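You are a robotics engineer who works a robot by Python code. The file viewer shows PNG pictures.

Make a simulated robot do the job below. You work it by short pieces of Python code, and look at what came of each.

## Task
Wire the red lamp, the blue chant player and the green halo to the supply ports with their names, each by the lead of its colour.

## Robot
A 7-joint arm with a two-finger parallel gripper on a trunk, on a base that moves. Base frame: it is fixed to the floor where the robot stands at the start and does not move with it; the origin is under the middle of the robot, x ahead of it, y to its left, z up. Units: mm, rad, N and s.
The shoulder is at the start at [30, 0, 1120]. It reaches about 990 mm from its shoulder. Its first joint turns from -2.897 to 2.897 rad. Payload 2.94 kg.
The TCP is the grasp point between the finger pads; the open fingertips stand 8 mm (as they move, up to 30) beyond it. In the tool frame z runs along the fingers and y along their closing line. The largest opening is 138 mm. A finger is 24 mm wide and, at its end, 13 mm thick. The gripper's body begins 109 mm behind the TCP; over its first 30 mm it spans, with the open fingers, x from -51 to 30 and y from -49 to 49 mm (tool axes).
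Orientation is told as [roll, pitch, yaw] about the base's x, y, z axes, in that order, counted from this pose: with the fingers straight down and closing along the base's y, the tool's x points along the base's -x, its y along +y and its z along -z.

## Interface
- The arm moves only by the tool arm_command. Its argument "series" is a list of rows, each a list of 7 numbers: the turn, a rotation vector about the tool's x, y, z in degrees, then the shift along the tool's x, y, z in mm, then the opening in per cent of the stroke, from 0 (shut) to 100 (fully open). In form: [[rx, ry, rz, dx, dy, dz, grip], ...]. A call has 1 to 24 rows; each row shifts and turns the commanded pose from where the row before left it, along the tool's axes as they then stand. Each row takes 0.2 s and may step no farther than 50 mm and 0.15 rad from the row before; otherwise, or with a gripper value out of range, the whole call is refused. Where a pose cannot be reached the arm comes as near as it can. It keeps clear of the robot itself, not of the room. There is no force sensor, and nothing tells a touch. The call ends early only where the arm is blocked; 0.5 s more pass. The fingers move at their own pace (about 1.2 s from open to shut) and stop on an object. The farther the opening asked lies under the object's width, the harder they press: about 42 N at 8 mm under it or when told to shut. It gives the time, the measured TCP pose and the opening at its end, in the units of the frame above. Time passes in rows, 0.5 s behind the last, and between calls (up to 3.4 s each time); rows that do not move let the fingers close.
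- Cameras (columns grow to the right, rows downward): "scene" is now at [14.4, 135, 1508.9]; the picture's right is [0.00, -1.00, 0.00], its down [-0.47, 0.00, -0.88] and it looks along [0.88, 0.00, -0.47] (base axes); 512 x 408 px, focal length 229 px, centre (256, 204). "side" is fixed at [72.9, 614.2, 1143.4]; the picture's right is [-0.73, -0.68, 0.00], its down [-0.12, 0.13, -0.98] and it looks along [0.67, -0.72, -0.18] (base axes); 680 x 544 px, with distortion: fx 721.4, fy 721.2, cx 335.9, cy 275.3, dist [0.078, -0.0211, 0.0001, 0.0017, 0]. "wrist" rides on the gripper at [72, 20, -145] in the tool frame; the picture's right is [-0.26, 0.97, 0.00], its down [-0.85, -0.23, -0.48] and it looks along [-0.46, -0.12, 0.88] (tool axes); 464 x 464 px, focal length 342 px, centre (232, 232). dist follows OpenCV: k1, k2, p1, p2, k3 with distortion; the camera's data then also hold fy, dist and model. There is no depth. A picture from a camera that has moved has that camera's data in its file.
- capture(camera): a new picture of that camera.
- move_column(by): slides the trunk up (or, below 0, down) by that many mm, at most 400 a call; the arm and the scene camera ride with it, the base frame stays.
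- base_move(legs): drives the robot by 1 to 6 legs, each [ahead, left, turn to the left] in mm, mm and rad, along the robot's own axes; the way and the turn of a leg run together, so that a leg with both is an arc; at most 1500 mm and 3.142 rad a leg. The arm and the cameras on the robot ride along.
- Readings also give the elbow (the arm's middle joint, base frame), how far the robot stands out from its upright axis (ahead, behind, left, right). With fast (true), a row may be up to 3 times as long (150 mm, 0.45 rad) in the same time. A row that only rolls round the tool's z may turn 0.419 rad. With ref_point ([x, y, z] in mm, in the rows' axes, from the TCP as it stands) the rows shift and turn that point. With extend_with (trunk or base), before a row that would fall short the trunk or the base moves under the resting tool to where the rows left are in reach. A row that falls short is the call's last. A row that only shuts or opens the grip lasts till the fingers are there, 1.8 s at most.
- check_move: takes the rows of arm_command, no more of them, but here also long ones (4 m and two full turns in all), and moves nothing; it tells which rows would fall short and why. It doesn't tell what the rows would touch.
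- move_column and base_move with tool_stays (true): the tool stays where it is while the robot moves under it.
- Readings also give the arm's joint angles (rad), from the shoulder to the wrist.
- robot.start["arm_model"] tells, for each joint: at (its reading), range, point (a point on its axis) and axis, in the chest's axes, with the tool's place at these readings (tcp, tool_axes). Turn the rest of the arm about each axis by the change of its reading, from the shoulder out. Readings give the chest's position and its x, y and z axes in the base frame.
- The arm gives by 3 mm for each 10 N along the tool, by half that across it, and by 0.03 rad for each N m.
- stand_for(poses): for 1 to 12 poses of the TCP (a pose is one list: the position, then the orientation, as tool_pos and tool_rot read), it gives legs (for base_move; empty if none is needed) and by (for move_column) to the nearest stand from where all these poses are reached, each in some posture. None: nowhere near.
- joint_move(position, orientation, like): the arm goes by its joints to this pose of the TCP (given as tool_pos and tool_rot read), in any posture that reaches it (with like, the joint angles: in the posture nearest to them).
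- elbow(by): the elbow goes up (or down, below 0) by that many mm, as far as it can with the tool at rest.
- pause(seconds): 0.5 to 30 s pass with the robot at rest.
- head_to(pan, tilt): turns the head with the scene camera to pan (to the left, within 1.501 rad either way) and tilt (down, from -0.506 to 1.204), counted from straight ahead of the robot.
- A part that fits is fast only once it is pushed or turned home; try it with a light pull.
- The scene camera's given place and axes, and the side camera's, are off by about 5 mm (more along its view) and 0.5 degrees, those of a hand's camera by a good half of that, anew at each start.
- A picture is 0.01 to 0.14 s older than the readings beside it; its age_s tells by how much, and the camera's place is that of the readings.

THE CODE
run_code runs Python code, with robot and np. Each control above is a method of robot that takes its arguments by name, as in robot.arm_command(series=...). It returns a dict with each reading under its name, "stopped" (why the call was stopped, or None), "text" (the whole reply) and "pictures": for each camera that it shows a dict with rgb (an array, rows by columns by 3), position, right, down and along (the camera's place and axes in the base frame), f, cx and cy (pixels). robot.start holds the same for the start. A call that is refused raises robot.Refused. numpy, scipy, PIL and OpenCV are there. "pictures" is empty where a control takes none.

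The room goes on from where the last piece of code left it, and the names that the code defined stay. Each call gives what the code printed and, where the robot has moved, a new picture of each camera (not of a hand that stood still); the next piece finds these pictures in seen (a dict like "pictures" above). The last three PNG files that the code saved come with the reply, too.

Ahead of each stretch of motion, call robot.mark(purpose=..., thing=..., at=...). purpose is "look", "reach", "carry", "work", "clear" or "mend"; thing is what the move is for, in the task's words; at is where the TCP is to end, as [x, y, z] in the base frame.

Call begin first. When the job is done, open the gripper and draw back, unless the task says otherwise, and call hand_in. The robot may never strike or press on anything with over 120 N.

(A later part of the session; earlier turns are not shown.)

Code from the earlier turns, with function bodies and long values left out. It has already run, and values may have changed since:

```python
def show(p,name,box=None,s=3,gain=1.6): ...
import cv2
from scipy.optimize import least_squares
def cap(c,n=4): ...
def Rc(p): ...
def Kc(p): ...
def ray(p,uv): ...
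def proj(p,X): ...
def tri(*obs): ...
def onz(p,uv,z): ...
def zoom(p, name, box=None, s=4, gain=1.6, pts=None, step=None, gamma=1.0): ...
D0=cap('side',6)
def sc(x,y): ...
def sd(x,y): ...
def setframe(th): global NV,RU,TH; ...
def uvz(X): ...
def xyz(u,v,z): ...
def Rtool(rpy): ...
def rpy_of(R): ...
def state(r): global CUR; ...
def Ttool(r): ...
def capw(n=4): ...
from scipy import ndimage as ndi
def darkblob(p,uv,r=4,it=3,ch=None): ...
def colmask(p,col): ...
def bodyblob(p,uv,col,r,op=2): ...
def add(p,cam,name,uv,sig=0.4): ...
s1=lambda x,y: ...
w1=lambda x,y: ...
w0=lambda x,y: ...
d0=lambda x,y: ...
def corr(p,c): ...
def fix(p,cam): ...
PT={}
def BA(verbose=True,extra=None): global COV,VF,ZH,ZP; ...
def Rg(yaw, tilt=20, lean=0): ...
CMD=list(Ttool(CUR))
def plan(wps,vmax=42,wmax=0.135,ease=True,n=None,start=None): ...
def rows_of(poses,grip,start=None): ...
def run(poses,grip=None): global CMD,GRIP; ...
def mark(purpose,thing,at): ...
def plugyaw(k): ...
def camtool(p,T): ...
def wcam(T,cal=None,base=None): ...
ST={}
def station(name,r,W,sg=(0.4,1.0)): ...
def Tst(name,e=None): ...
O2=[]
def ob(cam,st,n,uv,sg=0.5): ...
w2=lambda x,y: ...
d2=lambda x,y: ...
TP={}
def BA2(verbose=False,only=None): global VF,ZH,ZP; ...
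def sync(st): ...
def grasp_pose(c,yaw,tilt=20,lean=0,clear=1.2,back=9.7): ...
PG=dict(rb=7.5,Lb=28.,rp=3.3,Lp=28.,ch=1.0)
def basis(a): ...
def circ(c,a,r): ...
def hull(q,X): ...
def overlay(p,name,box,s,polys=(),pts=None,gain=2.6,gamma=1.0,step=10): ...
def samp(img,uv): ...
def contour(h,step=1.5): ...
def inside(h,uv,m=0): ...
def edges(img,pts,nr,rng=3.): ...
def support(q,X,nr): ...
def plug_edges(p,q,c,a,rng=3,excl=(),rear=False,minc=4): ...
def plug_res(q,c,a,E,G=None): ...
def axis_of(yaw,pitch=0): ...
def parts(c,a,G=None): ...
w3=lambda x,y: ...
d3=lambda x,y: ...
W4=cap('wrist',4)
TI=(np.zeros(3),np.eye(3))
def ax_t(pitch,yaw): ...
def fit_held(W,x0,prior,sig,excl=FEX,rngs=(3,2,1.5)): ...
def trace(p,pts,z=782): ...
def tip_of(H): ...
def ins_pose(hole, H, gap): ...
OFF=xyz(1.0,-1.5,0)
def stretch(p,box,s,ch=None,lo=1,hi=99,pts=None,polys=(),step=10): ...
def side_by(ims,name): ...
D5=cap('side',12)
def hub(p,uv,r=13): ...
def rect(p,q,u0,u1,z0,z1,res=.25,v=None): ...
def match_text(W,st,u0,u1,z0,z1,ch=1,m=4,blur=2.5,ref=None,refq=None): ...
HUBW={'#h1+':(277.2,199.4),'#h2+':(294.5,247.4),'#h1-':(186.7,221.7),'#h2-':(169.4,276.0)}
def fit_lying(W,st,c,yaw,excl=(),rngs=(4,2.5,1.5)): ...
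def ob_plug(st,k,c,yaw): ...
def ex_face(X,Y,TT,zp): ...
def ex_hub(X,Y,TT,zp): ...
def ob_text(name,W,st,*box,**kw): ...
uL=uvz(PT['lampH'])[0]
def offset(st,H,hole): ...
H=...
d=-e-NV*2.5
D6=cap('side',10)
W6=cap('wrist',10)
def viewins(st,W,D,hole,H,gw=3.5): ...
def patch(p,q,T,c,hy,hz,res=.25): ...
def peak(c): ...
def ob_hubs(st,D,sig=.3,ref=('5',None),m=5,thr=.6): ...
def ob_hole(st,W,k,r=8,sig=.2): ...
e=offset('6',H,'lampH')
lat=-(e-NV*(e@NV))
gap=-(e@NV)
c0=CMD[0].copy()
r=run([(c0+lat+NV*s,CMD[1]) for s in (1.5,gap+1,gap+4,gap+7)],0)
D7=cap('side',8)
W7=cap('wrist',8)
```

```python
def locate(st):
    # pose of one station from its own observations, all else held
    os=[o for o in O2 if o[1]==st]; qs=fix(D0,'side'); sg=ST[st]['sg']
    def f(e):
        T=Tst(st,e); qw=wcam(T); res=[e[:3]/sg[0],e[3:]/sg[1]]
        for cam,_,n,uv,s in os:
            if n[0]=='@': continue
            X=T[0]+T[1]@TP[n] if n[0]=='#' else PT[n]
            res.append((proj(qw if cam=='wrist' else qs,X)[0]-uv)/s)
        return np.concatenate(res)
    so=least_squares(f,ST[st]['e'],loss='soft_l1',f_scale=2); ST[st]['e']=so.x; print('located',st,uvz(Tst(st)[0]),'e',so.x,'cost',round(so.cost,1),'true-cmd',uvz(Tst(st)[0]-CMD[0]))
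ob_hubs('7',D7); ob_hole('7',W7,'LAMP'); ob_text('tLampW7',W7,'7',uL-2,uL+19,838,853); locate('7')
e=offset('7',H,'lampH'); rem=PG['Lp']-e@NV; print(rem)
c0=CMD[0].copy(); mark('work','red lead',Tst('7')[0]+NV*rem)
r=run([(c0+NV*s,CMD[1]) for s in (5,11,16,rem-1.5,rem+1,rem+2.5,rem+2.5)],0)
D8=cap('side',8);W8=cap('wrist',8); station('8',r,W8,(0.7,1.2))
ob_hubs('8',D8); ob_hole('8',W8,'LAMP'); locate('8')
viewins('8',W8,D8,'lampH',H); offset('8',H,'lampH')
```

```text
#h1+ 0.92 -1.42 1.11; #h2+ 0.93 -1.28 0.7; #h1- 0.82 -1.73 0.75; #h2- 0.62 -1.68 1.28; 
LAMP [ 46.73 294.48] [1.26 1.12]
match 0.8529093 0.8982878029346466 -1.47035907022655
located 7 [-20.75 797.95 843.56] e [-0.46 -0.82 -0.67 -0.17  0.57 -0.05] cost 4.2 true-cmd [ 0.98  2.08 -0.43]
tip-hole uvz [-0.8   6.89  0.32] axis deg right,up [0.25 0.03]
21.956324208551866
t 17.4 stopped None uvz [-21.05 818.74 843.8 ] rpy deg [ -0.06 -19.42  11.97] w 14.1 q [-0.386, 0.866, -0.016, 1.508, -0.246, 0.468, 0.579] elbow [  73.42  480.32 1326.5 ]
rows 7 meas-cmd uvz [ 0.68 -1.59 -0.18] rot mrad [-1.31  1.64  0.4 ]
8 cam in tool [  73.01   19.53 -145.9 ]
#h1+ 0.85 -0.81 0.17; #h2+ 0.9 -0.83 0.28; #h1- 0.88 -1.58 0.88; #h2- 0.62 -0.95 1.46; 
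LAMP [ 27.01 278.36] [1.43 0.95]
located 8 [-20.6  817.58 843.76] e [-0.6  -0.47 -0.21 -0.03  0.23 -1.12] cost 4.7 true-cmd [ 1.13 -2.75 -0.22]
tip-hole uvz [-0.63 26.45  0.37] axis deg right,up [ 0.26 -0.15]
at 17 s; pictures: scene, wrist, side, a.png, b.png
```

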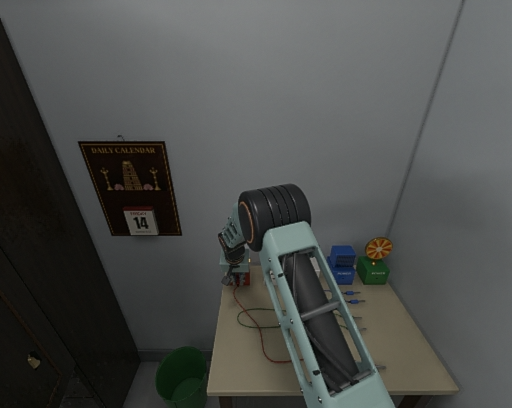

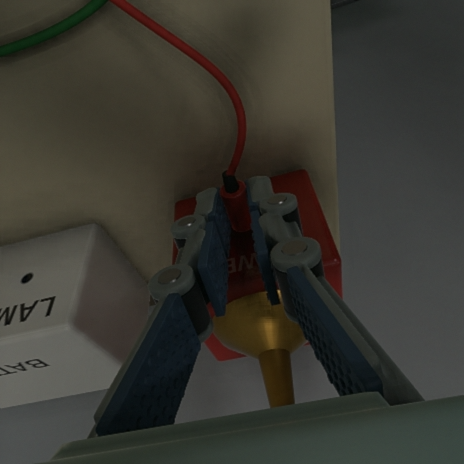

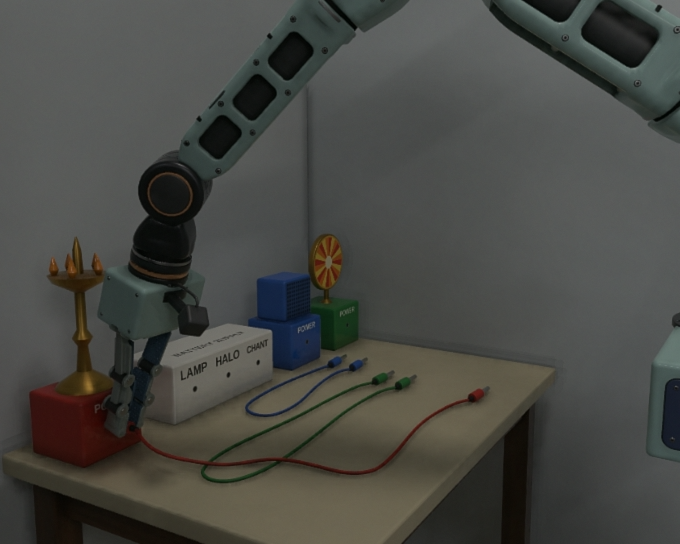

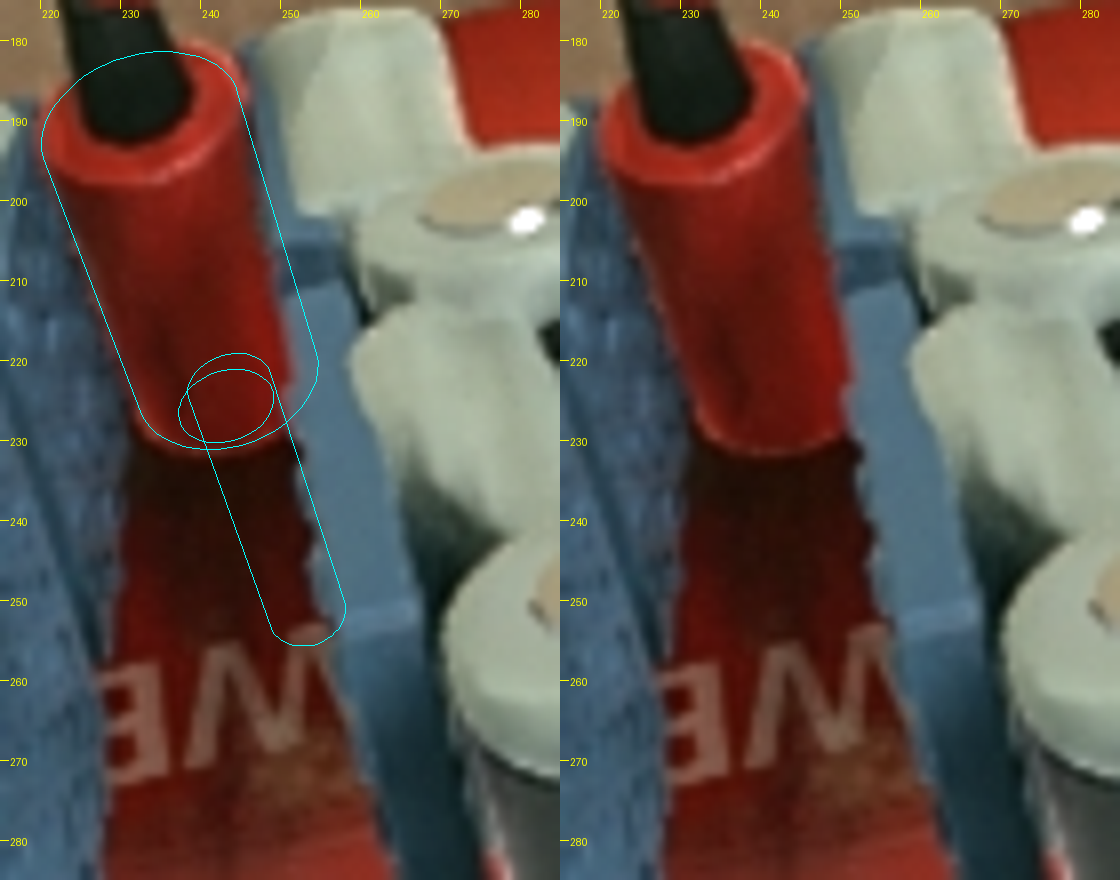

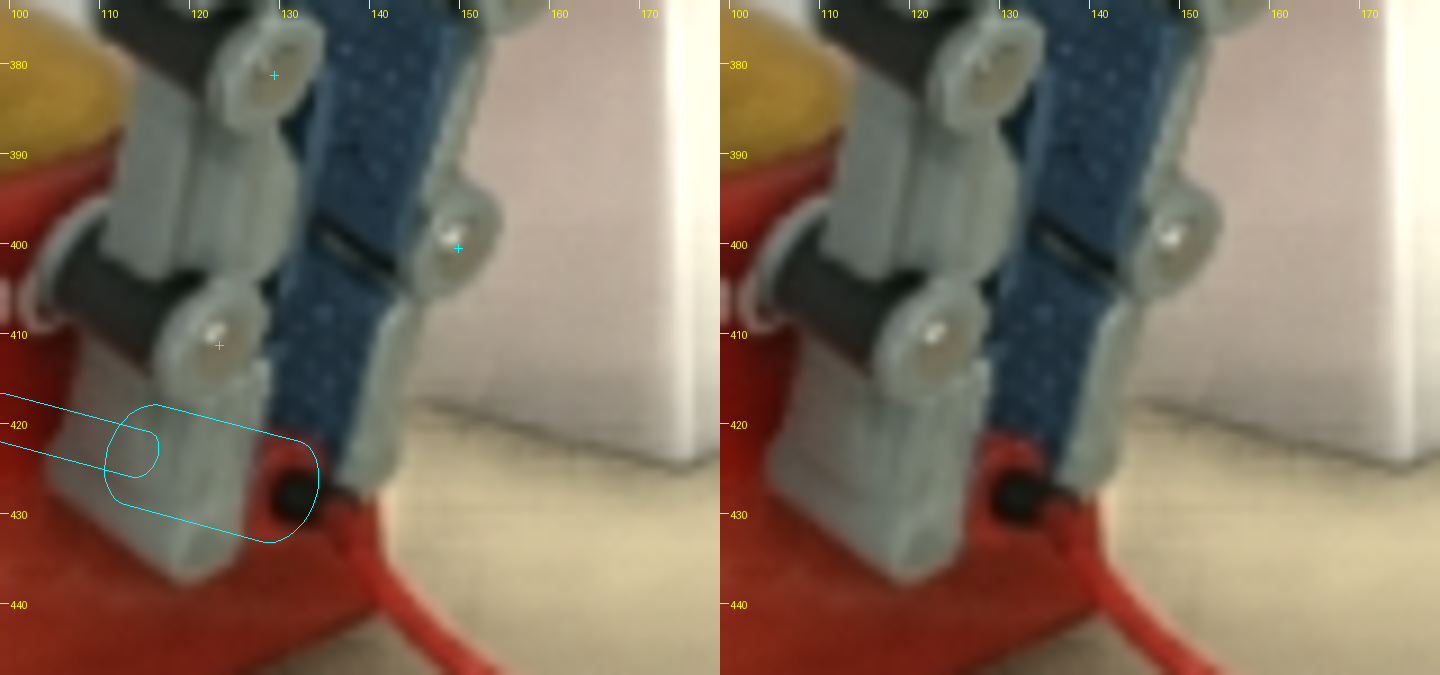

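```python
def shift(A,B,box):
    x0,y0,x1,y1=box; f=lambda p,m:cv2.resize(p['rgb'][y0-m:y1+m,x0-m:x1+m].astype(np.float32),None,fx=4,fy=4,interpolation=cv2.INTER_CUBIC)
    i,j,c=peak(cv2.matchTemplate(f(B,4),f(A,0),cv2.TM_CCOEFF_NORMED)); return np.array([i/4-4,j/4-4,c])
print('lamp',shift(D0,D8,(25,420,95,472)),shift(D0,D8,(45,232,100,285)))
ob_text('tLampW8',W8,'8',uL-3,uL+14,838,853)
O2[:]=[o for o in O2 if not(o[2]=='#h2-' and o[1] in '678')]
BA2(6,only=['lampH','LAMP'])
for s in '5678': offset(s,H,'lampH')
print('plug in grip',shift(W7,W8,(221,175,246,200)))
side_by([stretch(W8,(215,205,275,275),10,None,1,60),stretch(D8,(90,395,150,445),12,None,1,80)],'a.png')
```

```text
lamp [0.21 0.44 0.94] [ 0.01 -0.02  1.  ]
match 0.62837833 0.35762733966112137 -0.8693089708685875
cost 46.1 401 TH 12.16 VF,ZH,ZP,fw [843.84 818.86 786.71  11.76] sd [1.69 0.76 0.9  0.82 0.13]
{'wrist': array([-2.36, -0.21,  3.12, -4.82,  4.27,  0.04]), 'side': array([ 2.93,  3.14,  0.58, -3.24,  4.81, -2.4 ]), 'scene': array([-2.22,  3.65, -7.32,  3.37, -0.1 ,  0.02])} [0.26 0.41 0.74 1.44 1.39 1.16]
fingers {'a': array([15.73, 28.29]), 'o': array([69.56,  7.67]), 'b': array([13.65, 27.77])}
LAMP [120.22 843.82 818.85] [0.78 0.56 0.91]
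lampH [-20.03 843.87 818.89] [0.77 0.45 0.9 ]
#h1+ [12.82 20.23 -9.06] [0.34 0.15 0.85]
#h1- [ 12.84 -20.    -9.06] [0.34 0.17 0.85]
#h2+ [ 12.81  21.2  -48.72] [0.34 0.15 0.79]
#h2- [ 12.8  -21.05 -48.79] [0.35 0.18 0.81]
#rear [10.85  0.2  22.16] [0.49 0.3  1.13]
{'5': [0.9, 0.3, 0.1, -0.0, 0.9, -0.3], '6': [0.1, 0.3, -0.4, -0.3, 0.2, -0.0], '7': [-0.3, -0.4, -0.3, -0.1, 0.4, -0.1], '8': [-0.3, -0.3, -0.1, -0.2, 0.4, -0.3]}
('side', '6', {'#h1+': [0.1, 0.1], '#h2+': [0.0, 0.1], '#h1-': [0.1, -0.2]})
('wrist', '6', {'LAMP': [-0.0, 0.0], 'lampH': [-0.2, -0.1], 'tLampW': [0.0, -0.2]})
('side', '7', {'#h1+': [0.1, -0.0], '#h2+': [0.1, 0.1], '#h1-': [-0.1, 0.3]})
('wrist', '7', {'LAMP': [0.0, 0.0], 'tLampW7': [-0.1, -0.2]})
('side', '8', {'#h1+': [0.3, 0.4], '#h2+': [0.3, 0.2], '#h1-': [-0.0, -0.0]})
('wrist', '8', {'LAMP': [-0.0, 0.0], 'tLampW8': [-0.2, -0.4]})
tip-hole uvz [  4.48 -10.54  -1.79] axis deg right,up [0.22 0.15]
tip-hole uvz [-0.72 -3.79 -0.45] axis deg right,up [0.21 0.08]
tip-hole uvz [-0.89  6.77  0.32] axis deg right,up [0.24 0.04]
tip-hole uvz [-0.51 26.36  0.11] axis deg right,up [ 0.2  -0.16]
plug in grip [-0.18 -0.11  0.97]
at 17 s; pictures: a.png
```

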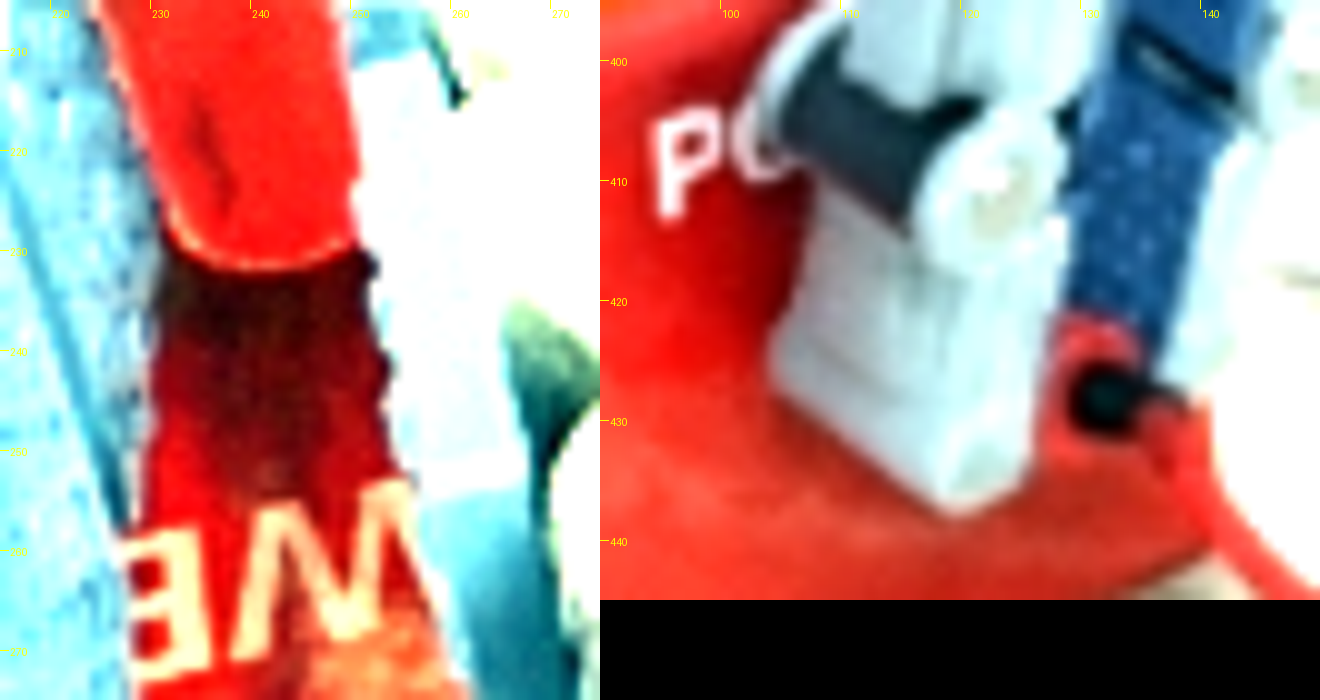

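```python
c0=CMD[0].copy(); mark('work','red lead',Tst('8')[0]+NV*2.4)
r=run([(c0+NV*s,CMD[1]) for s in (1.3,2.5)],0)
D9=cap('side',8);W9=cap('wrist',8); station('9',r,W9,(0.7,1.2))
ob_hubs('9',D9,thr=.75); ob_hole('9',W9,'LAMP'); locate('9'); offset('9',H,'lampH')
print('plug in grip',shift(W7,W9,(221,175,246,200)),'hand',shift(D8,D9,(105,375,150,435)),'lamp',shift(D0,D9,(45,232,100,285)),'text',shift(W8,W9,(229,250,254,275)),'LAMP',shift(W8,W9,(10,265,60,340)))
```

```text
t 18.1 stopped None uvz [-20.64 818.71 844.8 ] rpy deg [ -0.23 -19.08  11.86] w 14.1 q [-0.386, 0.869, -0.016, 1.497, -0.246, 0.478, 0.578] elbow [  72.25  479.23 1329.6 ]
rows 2 meas-cmd uvz [ 1.28 -4.11  0.82] rot mrad [-5.32  6.93 -2.59]
9 cam in tool [  73.52   19.8  -143.91]
#h1+ 0.82 1.53 -0.56; #h2+ 0.89 1.17 -0.45; #h1- 0.91 0.92 -0.27; #h2- 0.55 0.79 0.4; 
LAMP [ 26.07 277.09] [-1.72 -0.54]
located 9 [-21.21 819.12 844.09] e [ 0.57  0.69  0.04  0.18 -0.07  0.56] cost 1.5 true-cmd [ 0.72 -3.7   0.11]
tip-hole uvz [-0.61 27.51  0.14] axis deg right,up [ 0.34 -0.38]
plug in grip [-0.18 -0.11  0.97] hand [-0.76 -0.18  0.99] lamp [ 0.01 -0.03  1.  ] text [-0.58 -1.45  0.95] LAMP [-1.19 -1.22  0.99]
at 18 s; pictures: scene, wrist, side
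```

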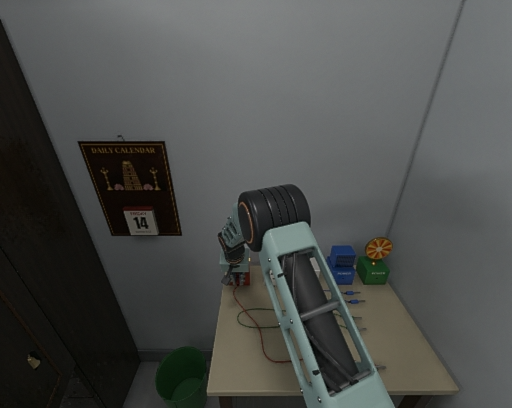

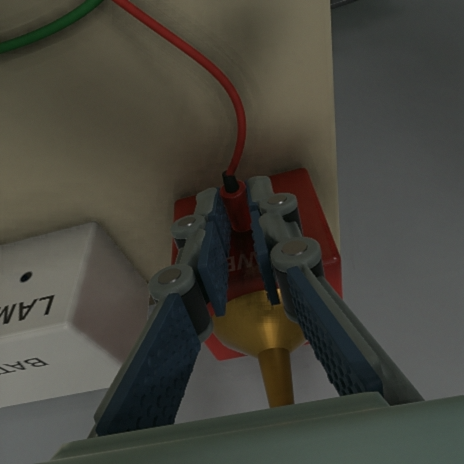

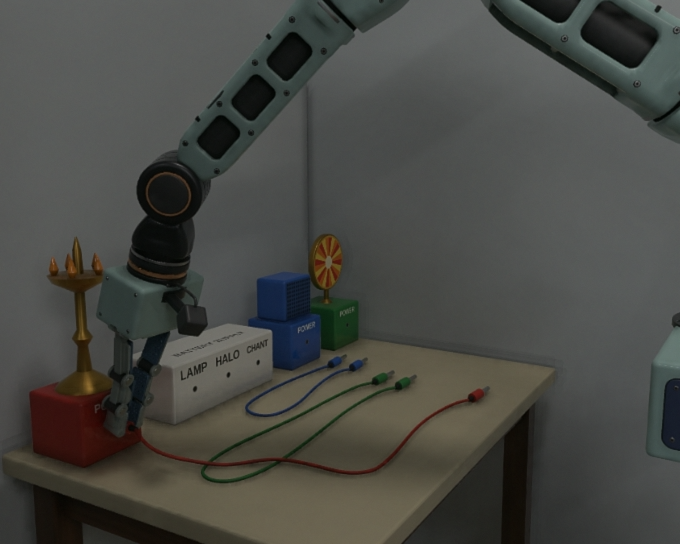

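```python
c0=CMD[0].copy(); mark('work','red lead',Tst('9')[0]+NV*1.3)
r=run([(c0+NV*s,CMD[1]) for s in (1.0,2.0)],0)
D10=cap('side',8);W10=cap('wrist',8); station('10',r,W10,(0.7,1.2))
ob_hubs('10',D10,thr=.75); ob_hole('10',W10,'LAMP'); locate('10'); offset('10',H,'lampH')
print('plug in grip',shift(W9,W10,(221,175,246,200)),'hand',shift(D9,D10,(105,375,150,435)),'plug',shift(D9,D10,(126,420,140,435)),'lamp',shift(D0,D10,(45,232,100,285)),'text',shift(W9,W10,(229,250,254,275)),'LAMP',shift(W9,W10,(10,265,60,340)))
```

```text
t 18.6 stopped None uvz [-21.04 822.07 844.5 ] rpy deg [ -0.23 -19.08  11.86] w 14.1 q [-0.382, 0.874, -0.014, 1.487, -0.244, 0.485, 0.574] elbow [  73.3   484.12 1327.7 ]
rows 2 meas-cmd uvz [ 0.88 -2.75  0.52] rot mrad [-5.32  6.93 -2.59]
10 cam in tool [  73.88   20.43 -144.67]
#h1+ 0.9 -0.09 -0.3; #h2+ 0.92 -0.46 -0.16; #h1- 0.88 -0.79 0.07; #h2- 0.48 0.5 1.48; 
LAMP [ 24.15 275.54] [ 1.06 -0.08]
located 10 [-21.16 821.07 844.14] e [-0.23 -0.36  0.22 -0.17  0.03 -0.54] cost 0.9 true-cmd [ 0.76 -3.75  0.16]
tip-hole uvz [-0.57 29.4   0.07] axis deg right,up [ 0.35 -0.51]
plug in grip [-0.02  0.04  0.99] hand [-1.12 -0.41  0.97] plug [-1.1  -0.31  0.98] lamp [ 0.01 -0.03  1.  ] text [-0.72 -2.08  0.95] LAMP [-2.09 -1.61  0.99]
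at 19 s; pictures: scene, wrist, side
```

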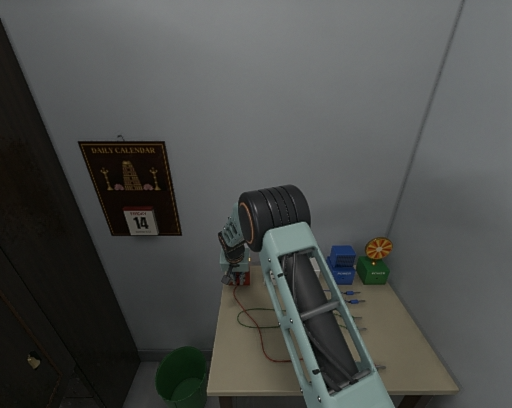

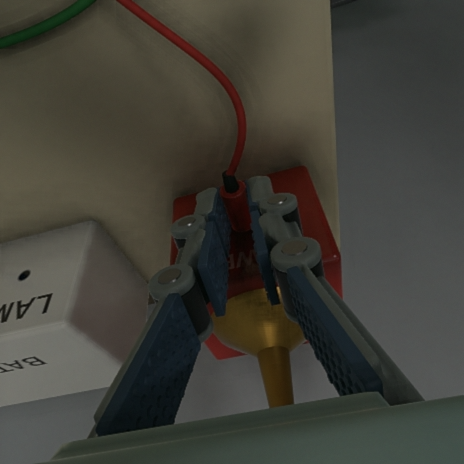

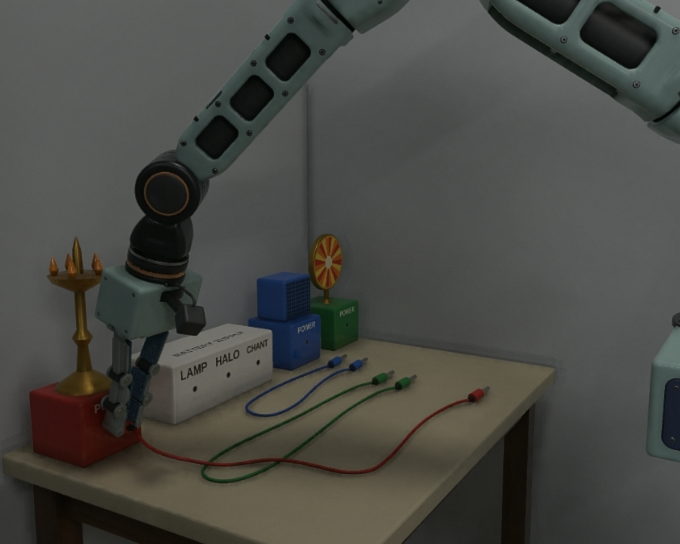

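```python
c0=CMD[0].copy(); mark('work','red lead',Tst('10')[0]+NV*0.5)
r=run([(c0+NV*s,CMD[1]) for s in (1.0,2.0)],0)
D11=cap('side',8);W11=cap('wrist',8); station('11',r,W11,(0.7,1.2))
ob_hubs('11',D11,thr=.75); ob_hole('11',W11,'LAMP'); locate('11'); offset('11',H,'lampH')
print('plug in grip',shift(W10,W11,(221,175,246,200)),'hand',shift(D10,D11,(105,375,150,435)),'plug',shift(D10,D11,(125,420,139,435)),'lamp',shift(D0,D11,(45,232,100,285)),'text',shift(W10,W11,(229,248,254,273)),'LAMP',shift(W10,W11,(10,265,60,340)))
```

```text
t 19.1 stopped None uvz [-21.04 822.07 844.6 ] rpy deg [ -0.34 -19.02  11.75] w 14.1 q [-0.382, 0.876, -0.012, 1.484, -0.244, 0.489, 0.574] elbow [  73.09  479.36 1322.1 ]
rows 2 meas-cmd uvz [ 0.88 -4.75  0.62] rot mrad [-7.36  7.53 -5.24]
11 cam in tool [  73.82   19.97 -144.68]
#h1+ 0.84 0.28 -0.68; #h2+ 0.86 -0.32 -0.33; #h1- 0.88 -0.54 -0.0; #h2- 0.53 0.59 1.18; 
LAMP [ 23.81 275.09] [ 0.15 -0.3 ]
located 11 [-21.24 821.39 844.28] e [ 0.   -0.12  0.26  0.45  0.05  0.36] cost 1.2 true-cmd [ 0.69 -5.44  0.29]
tip-hole uvz [-0.61 29.69  0.15] axis deg right,up [ 0.37 -0.56]
plug in grip [-0.01 -0.03  1.  ] hand [-0.17 -0.1   0.99] plug [-0.09 -0.01  0.99] lamp [ 0.01 -0.03  1.  ] text [-0.15 -0.38  0.98] LAMP [-0.39 -0.39  0.99]
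at 19 s; pictures: scene, wrist, side
```

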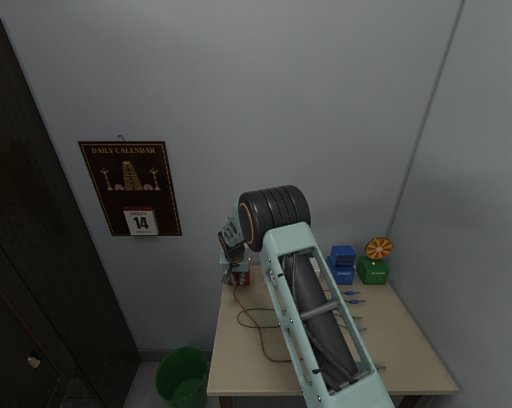

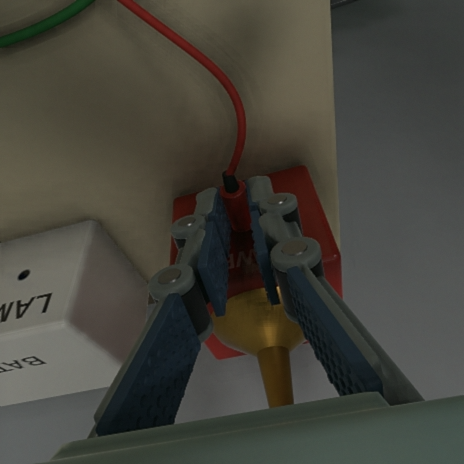

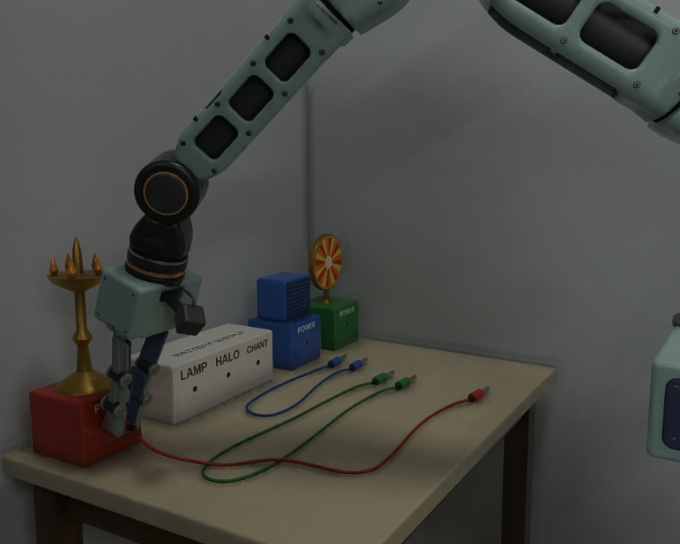

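```python
c0=CMD[0].copy(); mark('work','red lead',Tst('11')[0])
r=run([(c0-NV*s,CMD[1]) for s in (4,7.5,9.3)],0)
D12=cap('side',8);W12=cap('wrist',8); station('12',r,W12,(0.7,1.2))
ob_hubs('12',D12,thr=.75); ob_hole('12',W12,'LAMP'); locate('12'); offset('12',H,'lampH')
print('plug in grip',shift(W11,W12,(221,175,246,200)),'hand',shift(D11,D12,(105,375,150,435)),'plug',shift(D11,D12,(125,420,139,435)),'text',shift(W11,W12,(229,248,254,273)))
```

```text
t 19.8 stopped None uvz [-20.99 821.85 844.2 ] rpy deg [  0.06 -19.48  11.8 ] w 14.1 q [-0.386, 0.866, -0.017, 1.504, -0.246, 0.466, 0.578] elbow [  72.83  477.67 1326.8 ]
rows 3 meas-cmd uvz [0.94 4.33 0.22] rot mrad [ 0.74  1.05 -1.93]
12 cam in tool [  73.72   21.24 -144.12]
#h1+ 0.88 -0.3 -0.48; #h2+ 0.89 -0.44 -0.31; #h1- 0.88 -0.69 -0.95; #h2- 0.55 -0.65 0.05; 
LAMP [ 23.4  275.67] [ 1.7  -0.64]
located 12 [-21.23 821.1  844.03] e [-0.2  -0.58  0.55 -0.6  -0.05 -0.79] cost 2.4 true-cmd [0.7  3.58 0.05]
tip-hole uvz [-0.74 29.65  0.41] axis deg right,up [ 0.3  -0.01]
plug in grip [-0.01 -0.02  1.  ] hand [0.21 0.27 0.99] plug [0.04 0.18 0.99] text [0.22 0.31 0.98]
at 20 s; pictures: scene, wrist, side
```

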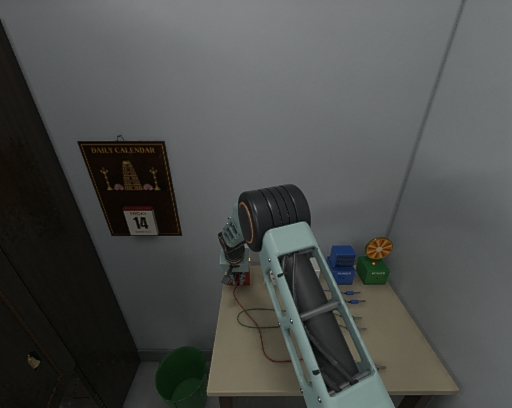

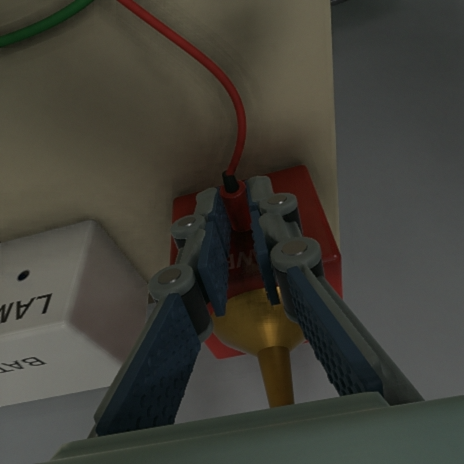

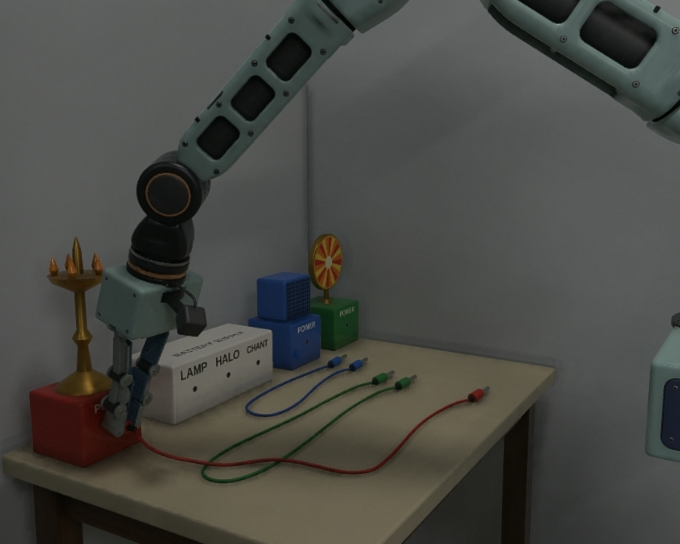

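```python
print('r2 moved?',shift(D0,D12,(468,385,492,403)))
def grasp_pose(c,yaw,tilt=20,lean=0,h=24.3,back=10.3):
    R=Rg(yaw,tilt,lean); ax=axis_of(yaw); up=Rg(yaw,0,lean)@np.array([0,0,-1.])
    return np.r_[c[:2],ZP]-ax*back+up*h,R
p,R=Tst('4'); print('first grasp',uvz(p-PT['r1']))
g=grasp_pose(PT['r2'],plugyaw('r2')); pre=g[0]-g[1][:,2]*32
c0=CMD[0]+NV*1.3
mark('clear','red lead',c0-CMD[1][:,2]*30)
r=run([(c0,CMD[1]),(c0,CMD[1]),(c0-CMD[1][:,2]*8,CMD[1]),(c0-CMD[1][:,2]*30,CMD[1])],[0,19,19,19])
wps=[(xyz(5,775,908),Rg(-4)),(xyz(180,630,915),Rg(-55)),(pre-g[1][:,2]*28+OFF,g[1]),(pre+OFF,g[1])]
ps=plan(wps,vmax=42); print(len(ps)); print(np.array([uvz(p[0]) for p in ps]))
print(robot.check_move(series=rows_of(ps,19))['text'])
D13=cap('side',4);W13=cap('wrist',4); station('13',r,W13,(0.7,1.2))
overlay(D13,'a.png',(80,340,200,460),8); overlay(W13,'b.png',(150,80,330,280),5,gain=3)
```

```text
r2 moved? [ 0.15 -0.07  1.  ]
first grasp [-10.01   0.45  24.6 ]
t 21.3 stopped None uvz [-22.16 810.24 873.2 ] rpy deg [  0.   -19.6   11.86] w 26.2 q [-0.394, 0.794, -0.016, 1.55, -0.243, 0.49, 0.579] elbow [  75.91  464.43 1349.3 ]
rows 4 meas-cmd uvz [-0.19  1.44  0.94] rot mrad [ 0.23 -1.1  -1.26]
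17
[[-16.99 802.06 880.93]
 [ -4.51 785.84 901.35]
 [ 21.77 757.78 909.71]
 [ 49.37 731.23 911.81]
 [ 73.6  709.55 913.09]
 [ 96.46 690.37 913.93]
 [119.13 672.51 914.48]
 [142.45 655.29 914.82]
 [167.44 638.12 914.98]
 [194.71 620.79 914.58]
 [221.09 604.78 912.16]
 [247.34 589.46 907.97]
 [274.42 574.36 901.78]
 [303.98 559.03 892.26]
 [337.03 544.67 875.34]
 [352.96 541.01 852.7 ]
 [356.17 540.99 841.08]]
every row is in reach
13 cam in tool [  73.66   20.74 -142.67]
at 21 s; pictures: scene, wrist, side, a.png, b.png
```

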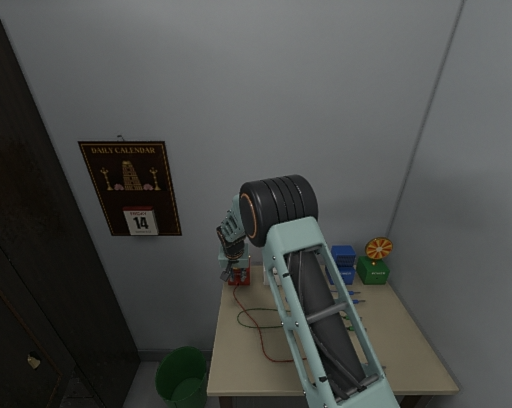

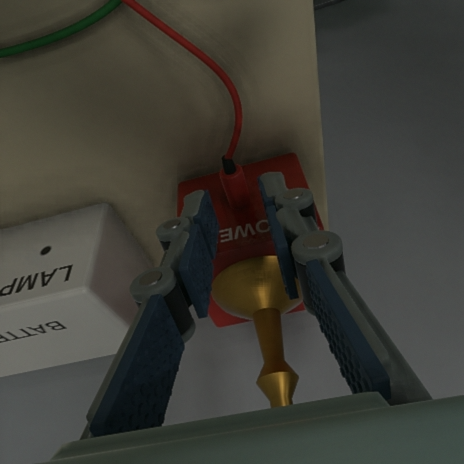

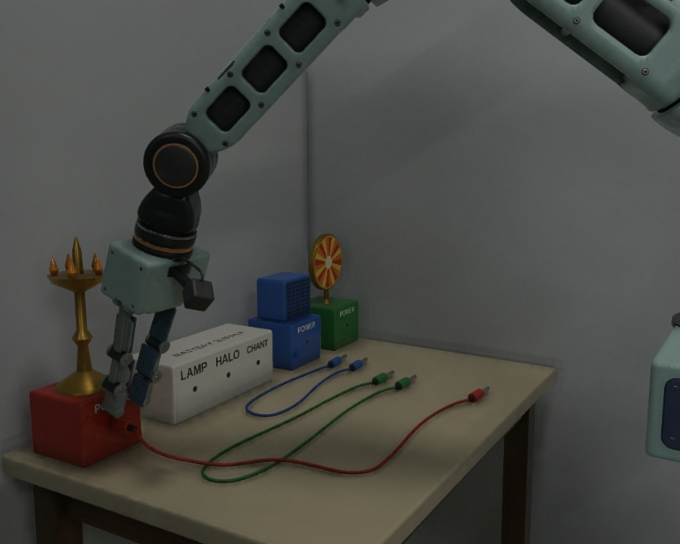

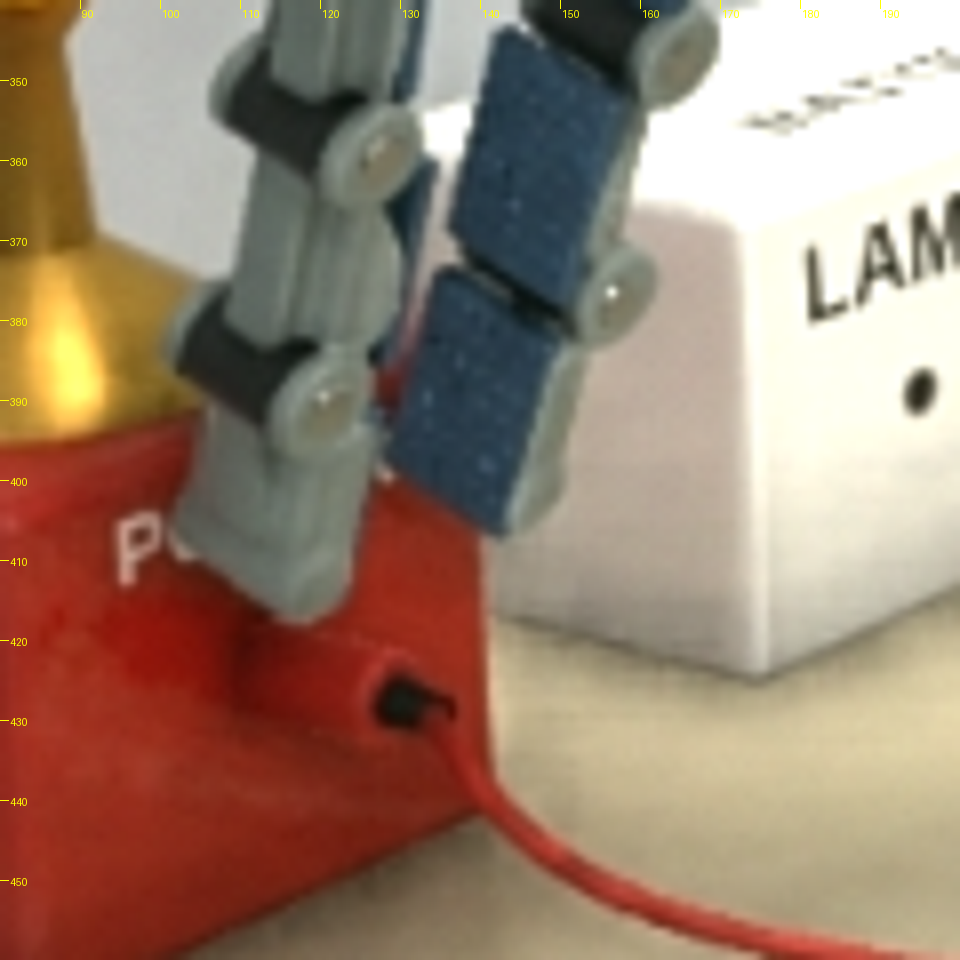

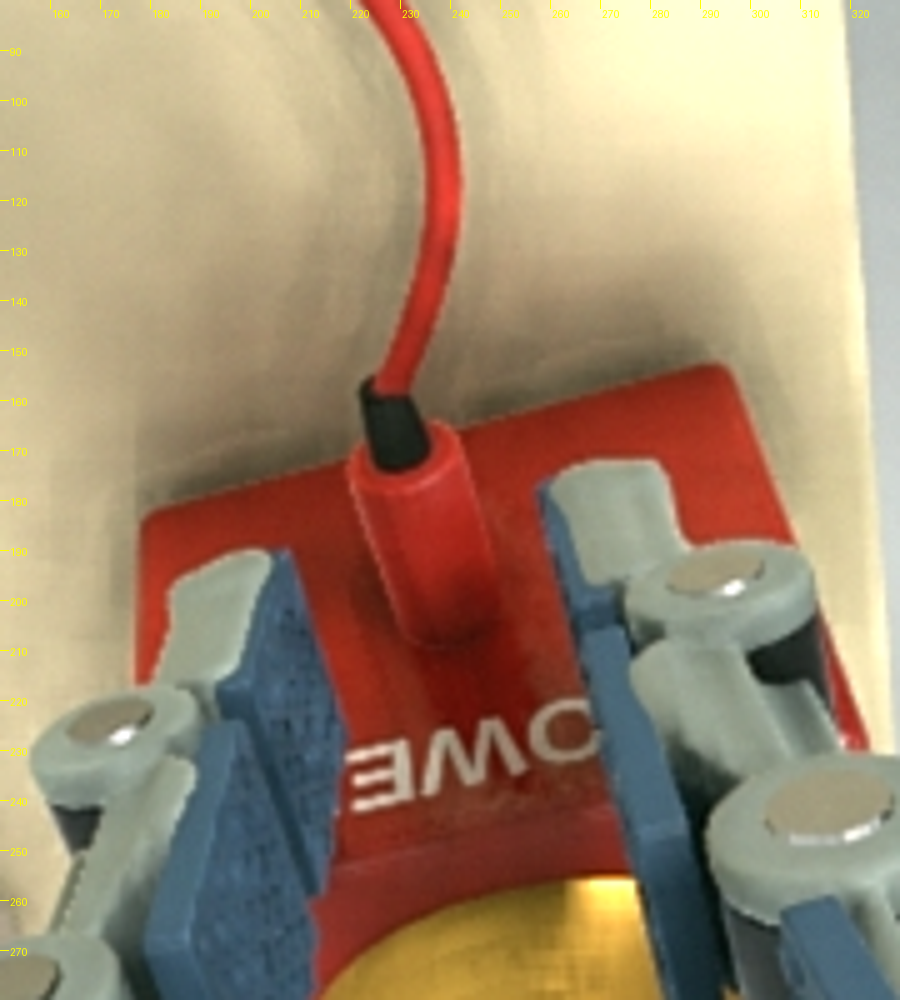

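```python
def snap(st,r,n=6):
    D=cap('side',n);W=cap('wrist',n); station(st,r,W,(0.7,1.2)); ST[st]['D']=D; ST[st]['cmd']=[CMD[0].copy(),CMD[1].copy()]; return W,D
FOPEN=[np.array([(256,170),(262,200),(272,250),(289,302),(340,302),(340,170)],float),np.array([(208,188),(221,228),(213,300),(140,300),(140,188)],float)]
mark('reach','red lead',pre)
r=run(ps,19); W,D=snap('14',r)
c,yaw=fit_lying(W,'14',PT['r2'],plugyaw('r2'),FOPEN)
q=wcam(Tst('14')); overlay(W,'a.png',(150,80,400,280),5,[hull(q,X) for X in parts(c,axis_of(yaw))]+[hull(q,X) for X in parts(PT['g2'],axis_of(plugyaw('g2')))]+FOPEN,gain=2.5)
```

```text
t 25.2 stopped None uvz [355.84 541.61 841.7 ] rpy deg [  0.   -19.77 -82.96] w 26.2 q [-0.314, 0.611, -0.613, 2.285, -0.026, 0.293, 1.478] elbow [ 132.   428.  1400.5]
rows 17 meas-cmd uvz [-0.32  0.61  0.62] rot mrad [4.04 0.49 4.3 ]
14 cam in tool [  72.1    18.7  -145.88]
lying [376.78 540.64 786.71] -96.4 rms 0.49 101
at 25 s; pictures: scene, wrist, side, a.png
```

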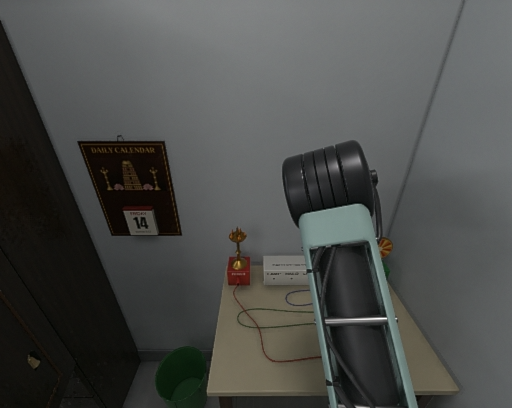

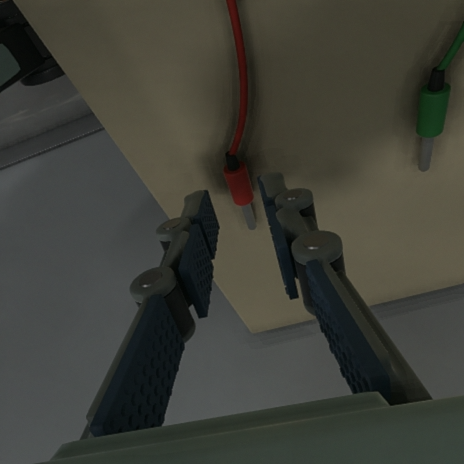

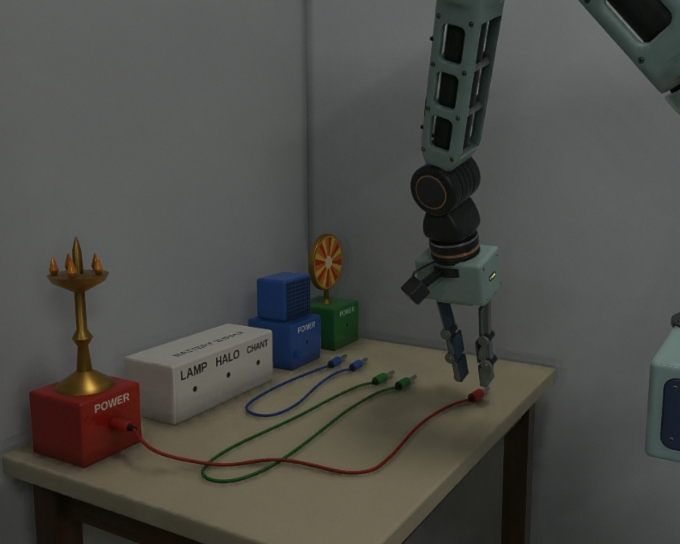

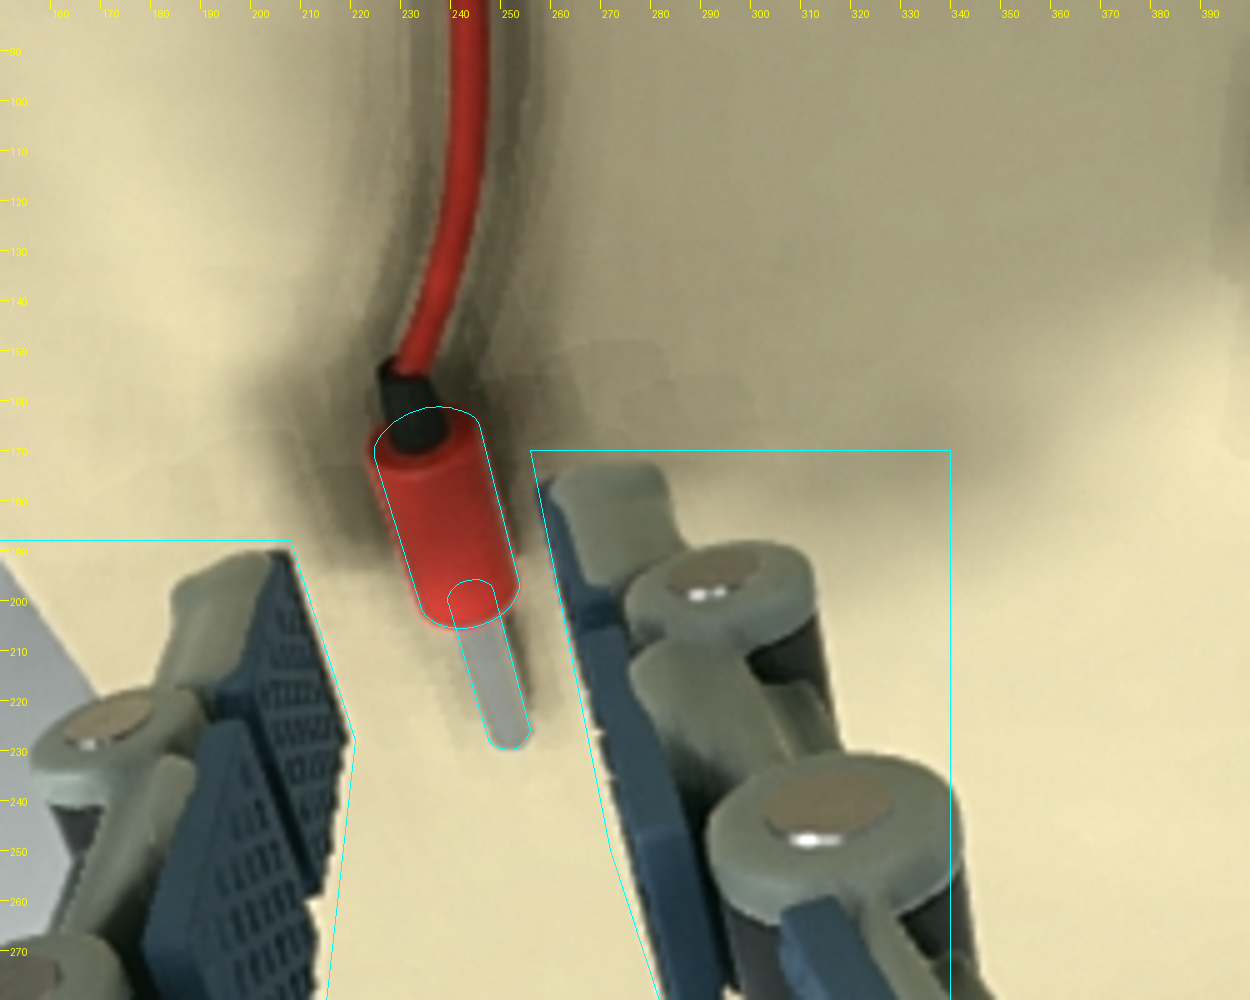

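```python
def pick(st,c,yaw,thing,tilt=20,lean=0,g0=19,dz=-0.8):
    m=sync(st); g=grasp_pose(c,yaw,tilt,lean); t=m(g[0]+np.array([0,0,dz]),g[1])
    print('move',uvz(t[0]-CMD[0]))
    mid=(t[0]-t[1][:,2]*14,t[1])
    ps=plan([mid,t],vmax=14); mark('reach',thing,g[0])
    return run(ps+[ps[-1]]*2,[g0]*(len(ps)+1)+[0])
r=pick('14',c,-95.8,'red lead'); W,D=snap('15',r)
def held(st,c,pitch=20):
    W=ST[st]['W']; p,R=Tst(st); c0=R.T@(c-p); print('expected',c0)
    return fit_held(W,[c0[0],0,c0[2],pitch,0],lambda x:np.array([(p+R@x[:3])[2]-ZP,x[3]-pitch,x[1],x[4],x[2]-26.8]),[.6,.5,.5,1,.7])
H1=H.copy(); H=held('15',c)
print('vs first',shift(W4,W,(221,175,246,200)),shift(W4,W,(232,222,250,260)))
q=wcam(TI); side_by([overlay(W,None,(205,160,285,280),7,[hull(q,X) for X in parts(H[:3],ax_t(*H[3:]))]),overlay(D,None,(440,350,510,420),10)],'a.png')
```

```text
move [ 10.72   0.63 -31.88]
t 27.4 stopped None uvz [365.1  542.78 811.8 ] rpy deg [  0.06 -20.51 -84.17] w 14.2 q [-0.264, 0.71, -0.569, 2.258, 0.01, 0.225, 1.482] elbow [ 134.1   454.86 1375.5 ]
rows 7 meas-cmd uvz [-1.79  1.16  2.6 ] rot mrad [-5.02 -1.05 -6.03]
15 cam in tool [  72.05   17.5  -143.42]
expected [-2.11  0.13 26.76]
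held [-2.5  -0.16 26.7  19.87 -0.08] tip [-41.93  -0.22  40.95] n [24, 18] rms 0.4888840917381342
vs first [0.56 1.75 0.93] [0.34 1.15 0.99]
at 27 s; pictures: scene, wrist, side, a.png
```

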